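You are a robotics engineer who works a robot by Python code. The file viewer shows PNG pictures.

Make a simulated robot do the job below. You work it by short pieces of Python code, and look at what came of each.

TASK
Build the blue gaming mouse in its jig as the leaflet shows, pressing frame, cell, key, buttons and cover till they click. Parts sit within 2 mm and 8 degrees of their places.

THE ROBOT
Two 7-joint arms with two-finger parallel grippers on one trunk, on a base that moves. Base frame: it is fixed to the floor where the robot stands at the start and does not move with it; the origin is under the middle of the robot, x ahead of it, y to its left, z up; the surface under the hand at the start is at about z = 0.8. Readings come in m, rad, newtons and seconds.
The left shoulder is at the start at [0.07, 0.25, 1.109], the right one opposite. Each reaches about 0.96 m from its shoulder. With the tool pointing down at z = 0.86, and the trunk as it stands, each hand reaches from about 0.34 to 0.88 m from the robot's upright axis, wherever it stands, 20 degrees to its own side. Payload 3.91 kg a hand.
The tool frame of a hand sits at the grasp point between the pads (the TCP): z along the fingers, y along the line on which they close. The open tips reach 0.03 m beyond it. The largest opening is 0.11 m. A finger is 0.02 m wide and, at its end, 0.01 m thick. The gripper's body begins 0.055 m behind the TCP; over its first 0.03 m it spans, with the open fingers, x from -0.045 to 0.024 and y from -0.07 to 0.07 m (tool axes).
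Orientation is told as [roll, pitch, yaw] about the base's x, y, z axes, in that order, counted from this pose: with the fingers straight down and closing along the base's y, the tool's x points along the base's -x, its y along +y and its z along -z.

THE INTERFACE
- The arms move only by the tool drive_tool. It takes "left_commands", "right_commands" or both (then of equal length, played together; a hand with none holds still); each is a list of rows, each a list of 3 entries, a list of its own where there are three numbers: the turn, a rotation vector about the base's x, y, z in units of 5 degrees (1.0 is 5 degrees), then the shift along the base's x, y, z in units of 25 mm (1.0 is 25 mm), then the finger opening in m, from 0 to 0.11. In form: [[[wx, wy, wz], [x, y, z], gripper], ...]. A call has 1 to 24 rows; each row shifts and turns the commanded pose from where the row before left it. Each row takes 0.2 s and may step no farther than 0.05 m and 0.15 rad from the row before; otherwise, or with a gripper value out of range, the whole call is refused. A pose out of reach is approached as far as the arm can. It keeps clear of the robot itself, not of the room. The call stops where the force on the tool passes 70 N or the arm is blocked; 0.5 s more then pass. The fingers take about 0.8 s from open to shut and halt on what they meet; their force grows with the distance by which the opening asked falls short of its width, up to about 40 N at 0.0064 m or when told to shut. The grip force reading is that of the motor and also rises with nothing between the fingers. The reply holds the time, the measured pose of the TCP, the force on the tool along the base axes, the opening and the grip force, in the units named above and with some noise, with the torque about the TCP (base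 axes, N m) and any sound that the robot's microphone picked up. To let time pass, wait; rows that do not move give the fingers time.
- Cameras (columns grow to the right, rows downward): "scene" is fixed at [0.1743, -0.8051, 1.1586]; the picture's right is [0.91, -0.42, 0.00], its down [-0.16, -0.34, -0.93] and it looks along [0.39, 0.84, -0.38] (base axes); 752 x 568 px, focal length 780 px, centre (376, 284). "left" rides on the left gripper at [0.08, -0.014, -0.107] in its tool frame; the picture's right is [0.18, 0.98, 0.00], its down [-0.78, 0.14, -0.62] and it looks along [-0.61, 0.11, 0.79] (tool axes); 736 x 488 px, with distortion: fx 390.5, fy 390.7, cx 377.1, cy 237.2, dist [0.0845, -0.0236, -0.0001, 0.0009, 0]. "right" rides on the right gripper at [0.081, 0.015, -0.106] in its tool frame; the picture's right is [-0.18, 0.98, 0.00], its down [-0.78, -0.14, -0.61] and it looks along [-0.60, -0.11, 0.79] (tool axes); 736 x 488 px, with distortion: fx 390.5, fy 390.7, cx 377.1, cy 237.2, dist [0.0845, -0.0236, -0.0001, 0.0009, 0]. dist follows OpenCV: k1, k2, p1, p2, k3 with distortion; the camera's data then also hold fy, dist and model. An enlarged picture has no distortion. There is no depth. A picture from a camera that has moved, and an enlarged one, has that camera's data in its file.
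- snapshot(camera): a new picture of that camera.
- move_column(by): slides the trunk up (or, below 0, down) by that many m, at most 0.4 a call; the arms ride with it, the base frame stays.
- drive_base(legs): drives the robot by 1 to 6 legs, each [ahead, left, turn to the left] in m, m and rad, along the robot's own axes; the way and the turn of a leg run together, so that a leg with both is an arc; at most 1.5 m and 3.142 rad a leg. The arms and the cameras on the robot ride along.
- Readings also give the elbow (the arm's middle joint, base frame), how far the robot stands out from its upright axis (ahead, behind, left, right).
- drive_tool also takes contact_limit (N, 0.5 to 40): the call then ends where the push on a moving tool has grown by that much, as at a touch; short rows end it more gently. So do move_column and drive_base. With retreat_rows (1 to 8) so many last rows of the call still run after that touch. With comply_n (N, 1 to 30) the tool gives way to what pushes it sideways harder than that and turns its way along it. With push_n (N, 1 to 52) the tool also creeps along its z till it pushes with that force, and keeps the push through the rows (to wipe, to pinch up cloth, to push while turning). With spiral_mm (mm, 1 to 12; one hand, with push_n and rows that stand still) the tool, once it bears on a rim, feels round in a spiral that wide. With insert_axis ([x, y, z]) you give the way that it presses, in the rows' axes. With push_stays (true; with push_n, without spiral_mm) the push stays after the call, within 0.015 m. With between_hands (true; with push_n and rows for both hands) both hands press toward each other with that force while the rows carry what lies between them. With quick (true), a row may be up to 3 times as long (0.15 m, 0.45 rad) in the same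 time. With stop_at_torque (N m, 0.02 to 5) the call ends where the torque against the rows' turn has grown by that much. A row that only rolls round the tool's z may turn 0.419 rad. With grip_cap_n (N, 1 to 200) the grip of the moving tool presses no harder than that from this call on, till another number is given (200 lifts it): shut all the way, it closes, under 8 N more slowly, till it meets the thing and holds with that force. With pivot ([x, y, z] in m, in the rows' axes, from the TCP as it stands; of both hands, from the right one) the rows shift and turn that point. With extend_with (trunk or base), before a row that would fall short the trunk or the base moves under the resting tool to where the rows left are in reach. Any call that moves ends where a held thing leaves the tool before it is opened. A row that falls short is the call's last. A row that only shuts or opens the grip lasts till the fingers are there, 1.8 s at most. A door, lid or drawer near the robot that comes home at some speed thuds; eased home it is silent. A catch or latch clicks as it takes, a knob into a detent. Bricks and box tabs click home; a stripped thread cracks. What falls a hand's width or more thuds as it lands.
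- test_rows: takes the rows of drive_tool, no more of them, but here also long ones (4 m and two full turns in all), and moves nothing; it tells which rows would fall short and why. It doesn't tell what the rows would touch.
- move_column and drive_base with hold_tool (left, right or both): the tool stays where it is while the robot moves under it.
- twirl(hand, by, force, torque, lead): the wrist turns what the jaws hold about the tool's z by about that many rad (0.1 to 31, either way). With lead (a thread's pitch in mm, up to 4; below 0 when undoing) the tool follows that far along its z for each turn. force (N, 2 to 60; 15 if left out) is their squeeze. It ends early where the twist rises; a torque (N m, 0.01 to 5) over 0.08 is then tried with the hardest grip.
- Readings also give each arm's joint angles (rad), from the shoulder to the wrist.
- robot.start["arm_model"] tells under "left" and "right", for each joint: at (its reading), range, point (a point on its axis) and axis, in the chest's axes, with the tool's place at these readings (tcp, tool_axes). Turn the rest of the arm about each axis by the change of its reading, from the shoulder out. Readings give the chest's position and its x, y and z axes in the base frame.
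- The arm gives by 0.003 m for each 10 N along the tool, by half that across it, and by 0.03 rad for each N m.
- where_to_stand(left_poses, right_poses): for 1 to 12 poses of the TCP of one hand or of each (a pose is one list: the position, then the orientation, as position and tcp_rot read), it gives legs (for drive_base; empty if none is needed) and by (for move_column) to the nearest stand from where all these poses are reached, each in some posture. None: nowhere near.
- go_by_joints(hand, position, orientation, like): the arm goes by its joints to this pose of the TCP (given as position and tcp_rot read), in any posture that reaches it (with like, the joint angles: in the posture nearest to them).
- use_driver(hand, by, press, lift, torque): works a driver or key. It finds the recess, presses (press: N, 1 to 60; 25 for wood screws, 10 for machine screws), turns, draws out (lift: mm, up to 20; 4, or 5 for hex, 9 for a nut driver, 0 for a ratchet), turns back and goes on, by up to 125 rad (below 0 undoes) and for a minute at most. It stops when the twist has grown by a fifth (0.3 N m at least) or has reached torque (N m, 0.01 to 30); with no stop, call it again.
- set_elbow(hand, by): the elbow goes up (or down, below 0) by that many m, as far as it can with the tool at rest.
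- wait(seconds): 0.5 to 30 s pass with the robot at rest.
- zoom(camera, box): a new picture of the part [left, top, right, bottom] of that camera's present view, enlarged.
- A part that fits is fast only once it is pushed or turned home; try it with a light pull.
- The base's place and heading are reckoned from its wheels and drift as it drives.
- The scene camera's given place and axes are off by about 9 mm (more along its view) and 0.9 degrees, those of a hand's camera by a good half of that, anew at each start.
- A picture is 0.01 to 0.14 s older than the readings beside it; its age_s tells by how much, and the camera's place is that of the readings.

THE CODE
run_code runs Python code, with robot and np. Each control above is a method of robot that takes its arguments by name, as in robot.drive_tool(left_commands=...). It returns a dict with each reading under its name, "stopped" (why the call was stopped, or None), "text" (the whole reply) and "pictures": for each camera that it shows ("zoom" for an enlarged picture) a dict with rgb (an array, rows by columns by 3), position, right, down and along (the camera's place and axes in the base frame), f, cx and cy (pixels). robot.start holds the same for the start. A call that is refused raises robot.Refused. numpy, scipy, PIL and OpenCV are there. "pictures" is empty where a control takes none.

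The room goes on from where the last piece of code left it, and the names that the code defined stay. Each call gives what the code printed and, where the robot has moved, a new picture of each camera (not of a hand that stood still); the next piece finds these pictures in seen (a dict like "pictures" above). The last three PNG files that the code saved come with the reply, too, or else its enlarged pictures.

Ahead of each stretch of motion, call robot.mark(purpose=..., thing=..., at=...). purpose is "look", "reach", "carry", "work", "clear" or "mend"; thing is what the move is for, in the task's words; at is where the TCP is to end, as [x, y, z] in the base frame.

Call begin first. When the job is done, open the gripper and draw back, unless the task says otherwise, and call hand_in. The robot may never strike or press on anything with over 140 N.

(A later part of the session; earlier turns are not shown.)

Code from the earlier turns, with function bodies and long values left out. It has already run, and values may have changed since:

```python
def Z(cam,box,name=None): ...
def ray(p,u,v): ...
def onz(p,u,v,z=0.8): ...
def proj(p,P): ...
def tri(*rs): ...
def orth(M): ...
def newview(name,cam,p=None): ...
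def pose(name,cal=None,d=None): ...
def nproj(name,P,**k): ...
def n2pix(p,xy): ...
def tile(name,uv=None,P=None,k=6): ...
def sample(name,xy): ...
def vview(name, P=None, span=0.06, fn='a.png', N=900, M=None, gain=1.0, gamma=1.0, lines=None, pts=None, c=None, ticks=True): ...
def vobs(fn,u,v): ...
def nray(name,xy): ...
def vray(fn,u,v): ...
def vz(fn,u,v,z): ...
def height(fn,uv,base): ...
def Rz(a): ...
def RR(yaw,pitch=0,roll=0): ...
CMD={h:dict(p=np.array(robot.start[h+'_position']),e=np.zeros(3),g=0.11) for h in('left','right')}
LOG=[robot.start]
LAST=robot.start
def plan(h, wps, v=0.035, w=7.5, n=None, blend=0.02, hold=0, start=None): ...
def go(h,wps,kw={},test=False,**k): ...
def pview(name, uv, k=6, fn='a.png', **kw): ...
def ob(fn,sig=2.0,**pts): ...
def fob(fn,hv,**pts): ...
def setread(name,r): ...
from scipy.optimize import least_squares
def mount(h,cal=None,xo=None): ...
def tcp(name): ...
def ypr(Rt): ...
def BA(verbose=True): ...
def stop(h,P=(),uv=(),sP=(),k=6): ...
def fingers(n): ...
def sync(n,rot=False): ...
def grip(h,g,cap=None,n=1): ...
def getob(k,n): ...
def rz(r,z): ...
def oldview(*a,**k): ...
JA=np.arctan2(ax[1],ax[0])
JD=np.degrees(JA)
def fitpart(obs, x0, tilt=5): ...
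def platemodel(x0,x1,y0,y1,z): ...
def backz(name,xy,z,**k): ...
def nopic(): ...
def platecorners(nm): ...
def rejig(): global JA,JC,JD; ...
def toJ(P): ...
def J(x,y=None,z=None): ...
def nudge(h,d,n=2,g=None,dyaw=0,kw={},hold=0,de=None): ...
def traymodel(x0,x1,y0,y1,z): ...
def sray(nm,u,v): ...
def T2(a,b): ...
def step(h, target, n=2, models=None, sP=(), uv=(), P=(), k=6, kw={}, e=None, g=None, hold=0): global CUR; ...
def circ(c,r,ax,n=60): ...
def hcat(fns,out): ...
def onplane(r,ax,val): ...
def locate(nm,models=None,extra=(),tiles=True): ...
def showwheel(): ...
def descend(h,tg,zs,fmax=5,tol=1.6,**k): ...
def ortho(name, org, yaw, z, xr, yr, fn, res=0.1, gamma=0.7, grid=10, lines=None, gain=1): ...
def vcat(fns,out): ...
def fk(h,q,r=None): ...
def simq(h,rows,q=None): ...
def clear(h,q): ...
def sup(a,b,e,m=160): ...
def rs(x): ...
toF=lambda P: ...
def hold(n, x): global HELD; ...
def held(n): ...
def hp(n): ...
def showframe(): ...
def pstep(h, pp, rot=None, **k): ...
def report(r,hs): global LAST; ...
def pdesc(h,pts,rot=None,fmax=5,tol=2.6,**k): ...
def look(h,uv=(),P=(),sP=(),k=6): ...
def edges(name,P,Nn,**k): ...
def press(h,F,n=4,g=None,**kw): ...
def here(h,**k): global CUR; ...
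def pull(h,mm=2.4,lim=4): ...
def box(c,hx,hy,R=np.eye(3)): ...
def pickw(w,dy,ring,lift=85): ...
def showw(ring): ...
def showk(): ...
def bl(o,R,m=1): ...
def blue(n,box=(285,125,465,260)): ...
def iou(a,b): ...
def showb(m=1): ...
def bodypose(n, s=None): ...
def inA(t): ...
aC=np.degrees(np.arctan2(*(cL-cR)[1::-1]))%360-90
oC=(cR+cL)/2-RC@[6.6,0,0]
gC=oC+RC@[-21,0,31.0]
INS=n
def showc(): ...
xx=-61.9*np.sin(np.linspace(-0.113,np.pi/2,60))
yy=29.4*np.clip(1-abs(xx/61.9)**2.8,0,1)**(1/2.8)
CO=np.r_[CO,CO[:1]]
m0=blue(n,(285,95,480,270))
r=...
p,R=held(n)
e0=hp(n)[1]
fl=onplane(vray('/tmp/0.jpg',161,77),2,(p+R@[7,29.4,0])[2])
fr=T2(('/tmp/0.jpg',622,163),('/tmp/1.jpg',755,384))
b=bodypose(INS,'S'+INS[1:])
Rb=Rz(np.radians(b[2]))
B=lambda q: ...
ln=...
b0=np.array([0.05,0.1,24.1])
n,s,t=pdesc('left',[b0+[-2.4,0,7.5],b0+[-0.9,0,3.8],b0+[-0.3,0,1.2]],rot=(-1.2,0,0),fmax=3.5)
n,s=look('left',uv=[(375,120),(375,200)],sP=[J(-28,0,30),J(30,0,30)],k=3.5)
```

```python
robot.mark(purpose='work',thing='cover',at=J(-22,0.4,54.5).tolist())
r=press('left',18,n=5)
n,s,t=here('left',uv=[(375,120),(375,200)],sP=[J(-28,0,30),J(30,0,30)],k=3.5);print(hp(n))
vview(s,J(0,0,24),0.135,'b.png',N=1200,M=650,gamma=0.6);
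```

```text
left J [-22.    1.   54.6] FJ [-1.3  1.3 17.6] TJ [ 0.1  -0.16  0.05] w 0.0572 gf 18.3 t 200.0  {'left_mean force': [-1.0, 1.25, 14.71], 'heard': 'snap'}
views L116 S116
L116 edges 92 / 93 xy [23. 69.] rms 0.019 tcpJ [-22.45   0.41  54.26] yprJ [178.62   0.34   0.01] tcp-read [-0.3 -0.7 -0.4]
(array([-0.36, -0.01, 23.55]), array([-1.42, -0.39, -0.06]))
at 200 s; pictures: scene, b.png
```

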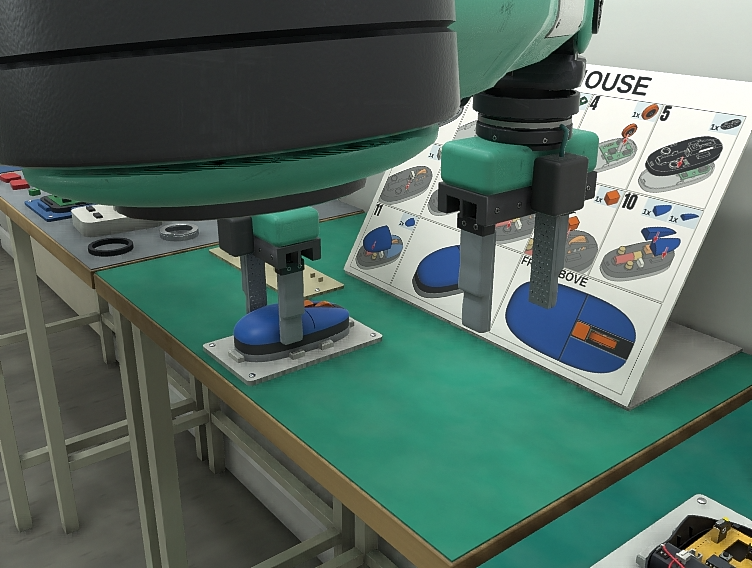

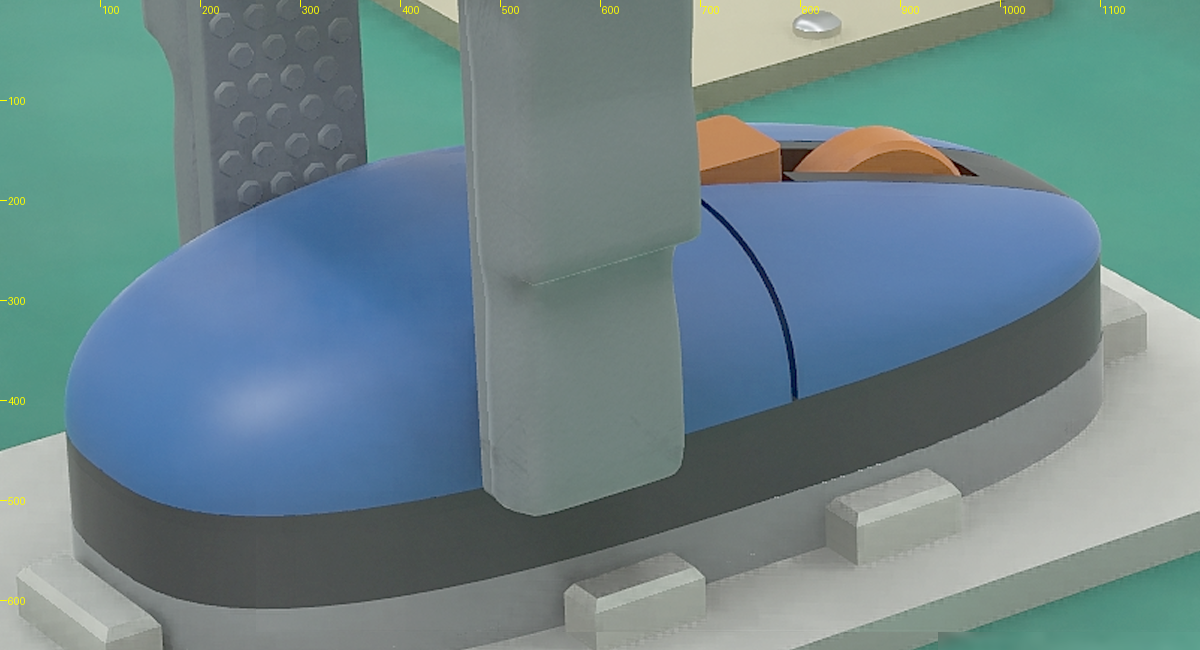

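```python
r=nudge('left',[0,0,7.6],n=4)
n,s,t=here('left',sP=[J(-28,0,25),J(30,0,25)]);print(hp(n))
vview(s,J(0,0,21),0.135,'b.png',N=1000,M=560,gamma=0.6);
```

```text
left J [-20.4  -0.9  53.5] FJ [0.3 1.  0.2] TJ [0.05 0.02 0.03] w 0.0572 gf 18.9 t 201.1  
views L117 S117
L117 edges 93 / 94 xy [24. 69.] rms 0.027 tcpJ [-21.29   0.35  54.57] yprJ [178.62  -0.12  -0.07] tcp-read [-1.1  1.   1. ]
(array([ 0.55, -0.01, 23.67]), array([-1.41,  0.07,  0.02]))
at 201 s; pictures: scene, b.png
```

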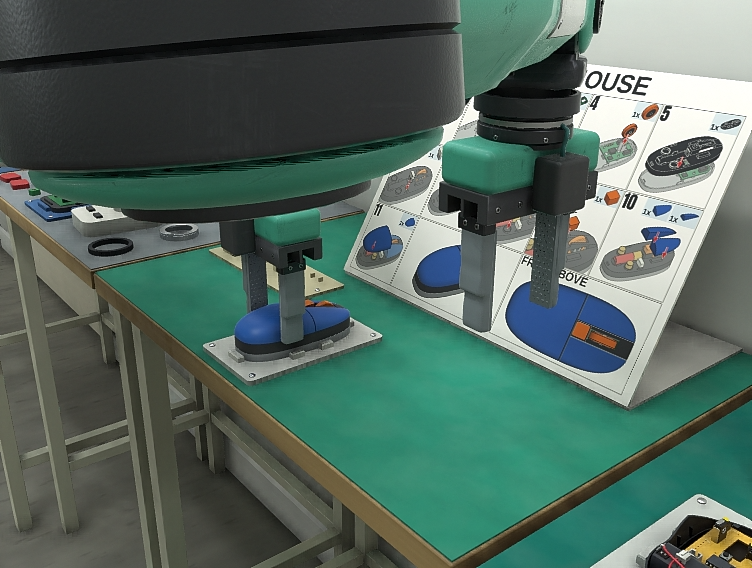

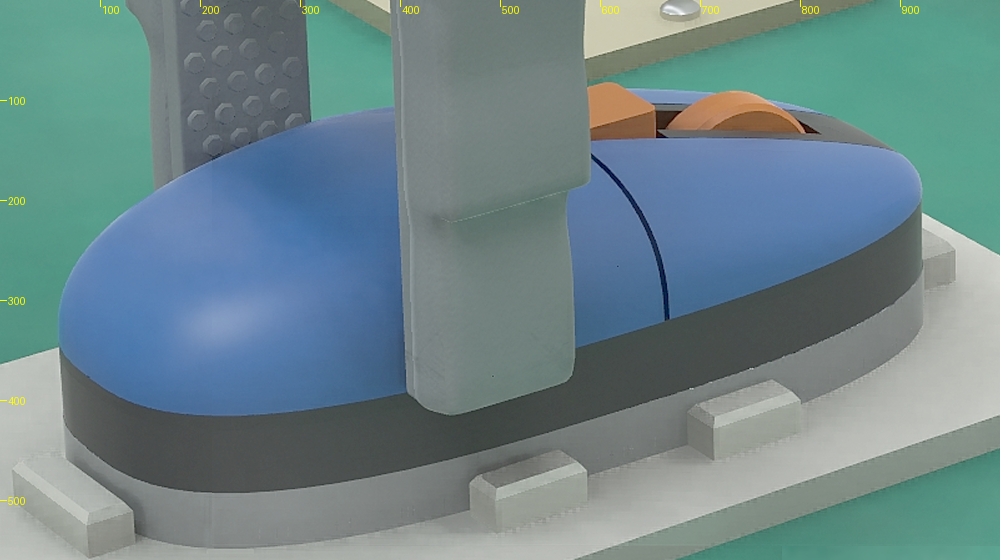

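```python
r=nudge('left',[-0.3,0,1.3],n=2)
n,s,t=here('left',sP=[J(-28,0,25),J(30,0,25)]);print(hp(n))
vview(s,J(0,0,21),0.135,'b.png',N=1000,M=560,gamma=0.6);
```

```text
left J [-20.8   0.9  54.6] FJ [-1.2  0.9 -1.6] TJ [0.03 0.02 0.02] w 0.0572 gf 19.1 t 201.6  
views L118 S118
L118 edges 91 / 92 xy [22. 69.] rms 0.025 tcpJ [-21.35   0.24  55.35] yprJ [178.68  -0.12  -0.14] tcp-read [-0.4 -0.8  0.7]
(array([ 0.49, -0.07, 24.45]), array([-1.36,  0.07,  0.09]))
at 202 s; pictures: scene, b.png
```

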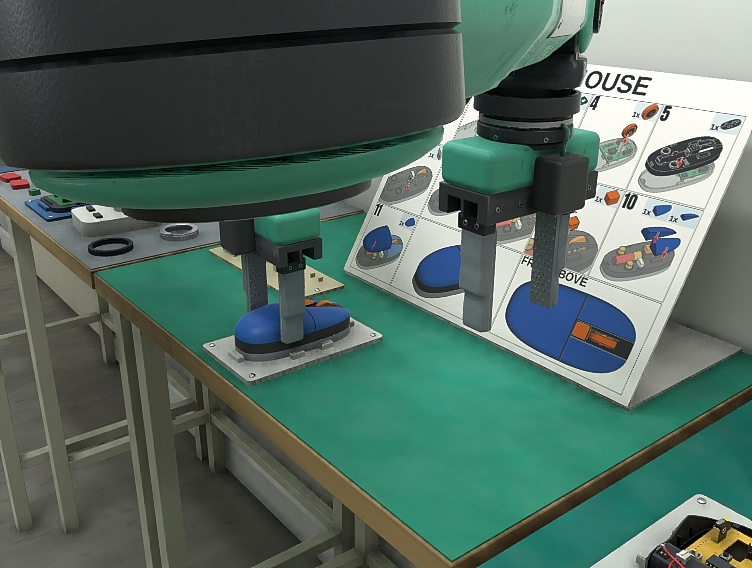

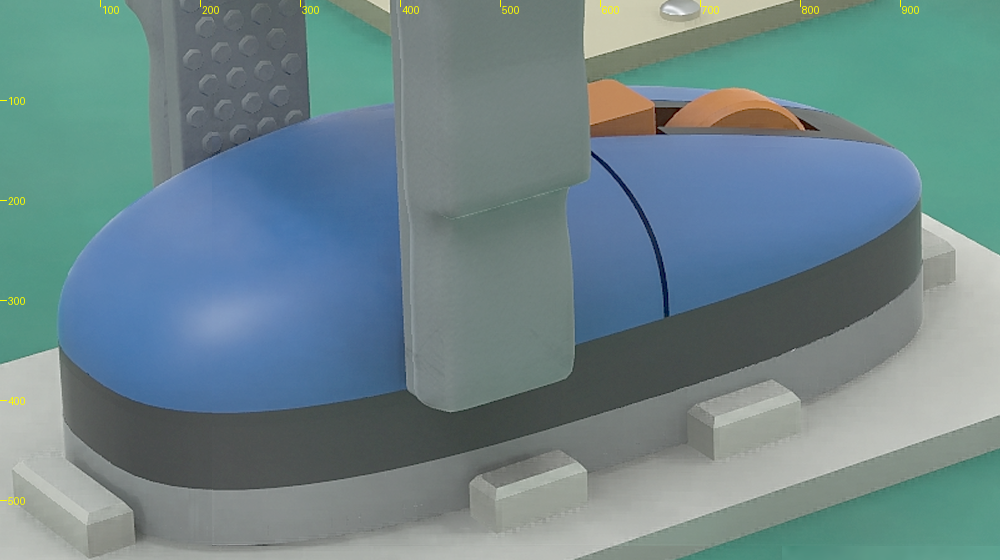

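```python
r=nudge('left',[-0.2,0,-1.0],n=2)
robot.mark(purpose='clear',thing='cover',at=J(10,50,170).tolist())
r=grip('left',0.08); CMD['left']['p']=np.array(r['left_position'])
r=go('left',[(J(-21,1,100),None,0.085),(J(10,50,170),None,0.1)])
n,s,t=here('left',P=[J(-30,0,30),J(30,0,30)],sP=[J(-28,0,25),J(30,0,25)],k=4); b=bodypose(n,s)
vview(n,J(0,0,28),0.11,'a.png',N=700,M=1000,gamma=0.7)
vview(s,J(0,0,21),0.145,'b.png',N=1100,M=650,gamma=0.7);
print([(r['clock'],r['heard']) for r in LOG if 'heard' in r])
```

```text
left J [-22.2  -0.1  53.5] FJ [-0.1 -0.1 -1.3] TJ [ 0.05 -0.    0.03] w 0.0572 gf 18.8 t 202.3  
left J [-22.2   0.6  54.5] FJ [-0.3 -0.5  0. ] TJ [-0.04  0.01  0.02] w 0.0799 gf 0.1 t 202.9  {'left_mean force': [-0.28, 0.08, -0.42]}
left J [ 12.1  52.4 167.4] FJ [-0.3 -0.4 -0.7] TJ [ 0.02  0.03 -0.02] w 0.1001 gf 0.1 t 204.3  
views L119 S119
L119 edges 182 / 182 xy [ 43. 139.] rms 0.031 tcpJ [ 11.99  50.41 168.68] yprJ [178.68  -0.16  -0.09] tcp-read [ 0.3 -2.   1.2]
body [-3.18 10.5   0.03] 5 0.04
[(64.1, 'snap'), (98.9, 'snap'), (138.0, 'snap'), (161.2, 'snap'), (188.3, 'snap'), (200.0, 'snap')]
at 204 s; pictures: scene, left, a.png, b.png
```

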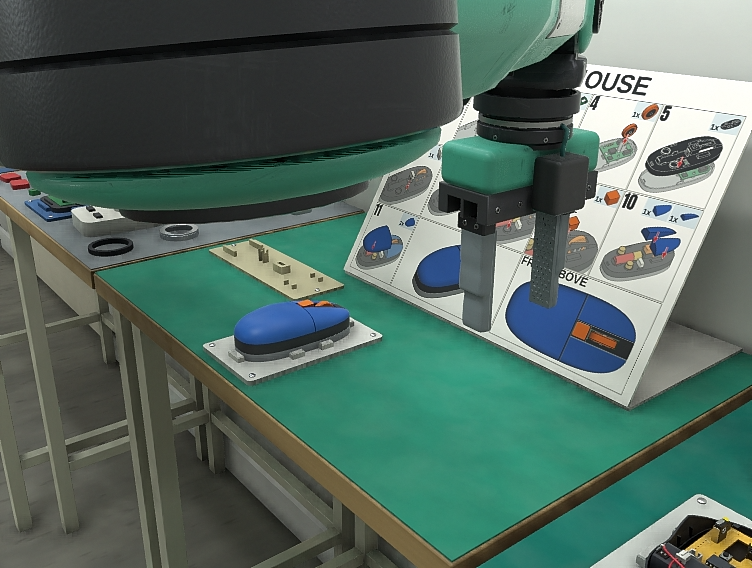

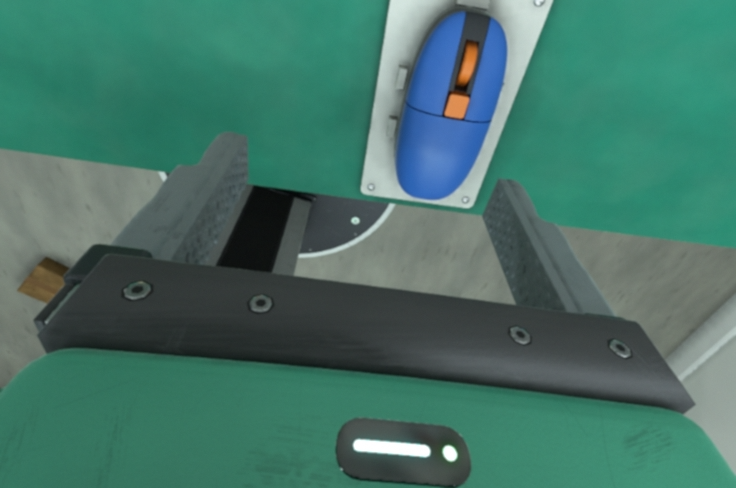

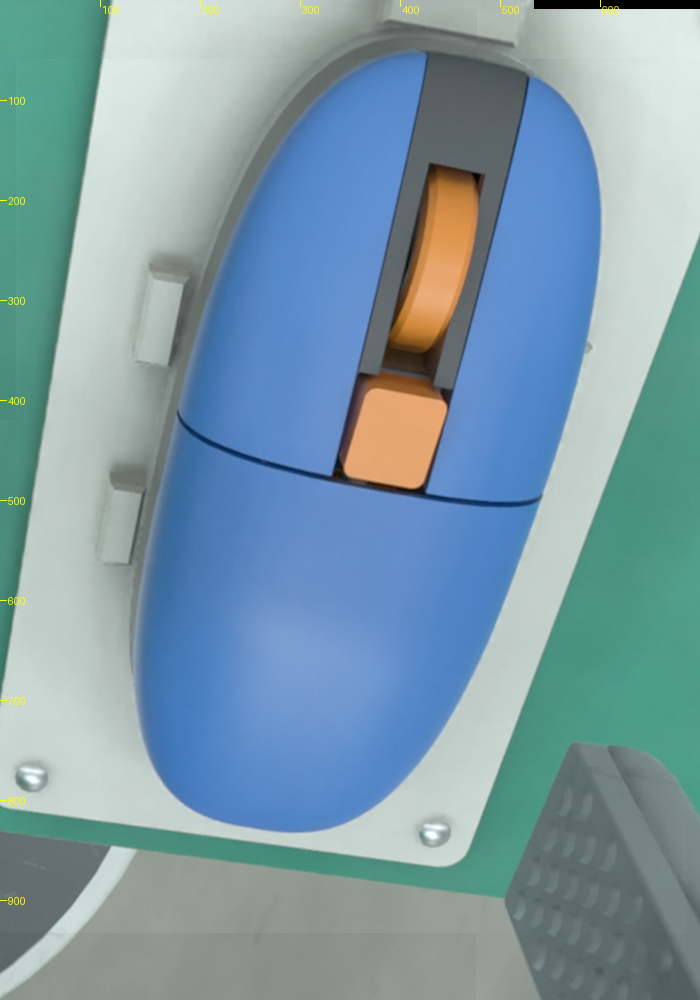

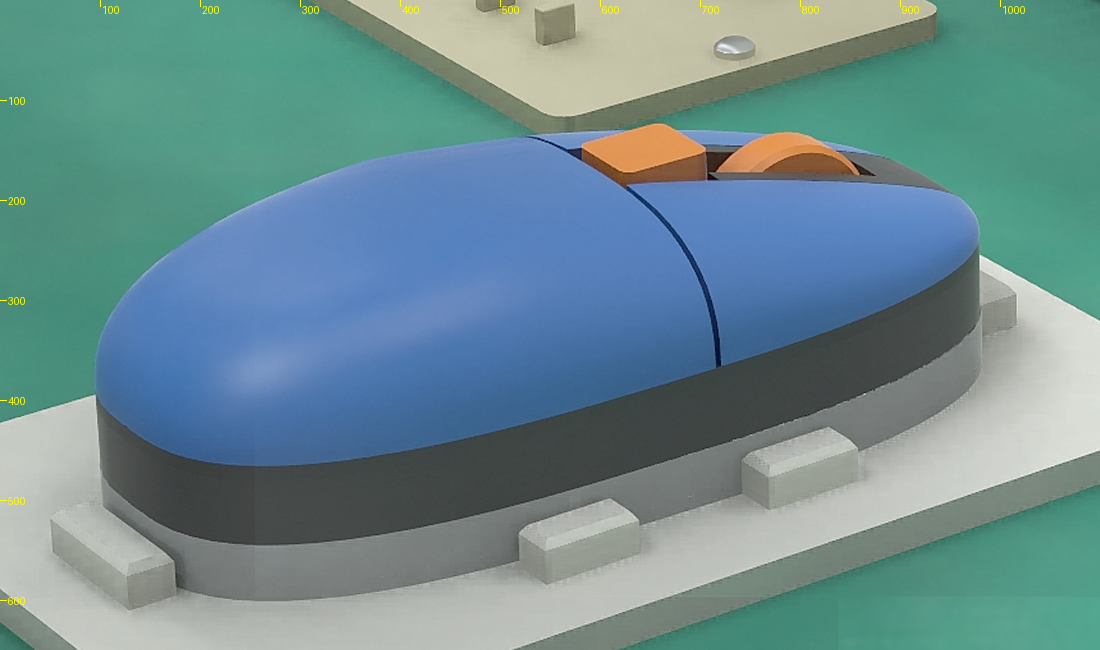

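```python
P,N=sup(61.9,29.4,2.8,300); Qs=[]
for nm in(n,s):
    Pw=J(P+[0,0,24.0]); Nw=N@Rz(JA).T; ok,xy,tt,c=edges(nm,Pw,Nw,ch=(-1,0,1),thr=25,rng=2.5); d=pose(nm)[0]-Pw; ok&=(d*Nw).sum(1)/np.linalg.norm(d,axis=1)>0.1; Qs.append((nm,xy[ok]))
def rs(x):
    Q=np.concatenate([toJ(backz(nm,xy,J(0,0,x[3])[2])) for nm,xy in Qs]); q=(Q-[x[0],x[1],0])@Rz(np.radians(x[2])); f=(abs(q[:,0]/61.9)**2.8+abs(q[:,1]/29.4)**2.8)**(1/2.8); return (f-1)/np.hypot(abs(q[:,0]/61.9)**1.8/61.9,abs(q[:,1]/29.4)**1.8/29.4)
so=least_squares(rs,[0,0,-1,24.],loss='cauchy',f_scale=0.2); print('x,y,yaw,seam height',so.x.round(2),[len(q[1]) for q in Qs],np.median(abs(so.fun)).round(2), LAST['right_gripper_width'],LAST['right_force'])
```

```text
x,y,yaw,seam height [ 0.03 -0.03 -1.38 23.94] [80, 139] 0.06 0.06 [-0.9, -0.7, 0.4]
at 204 s; pictures: none, as the robot has not moved
```

Request:
hand_in()

```text
Handed in.
```

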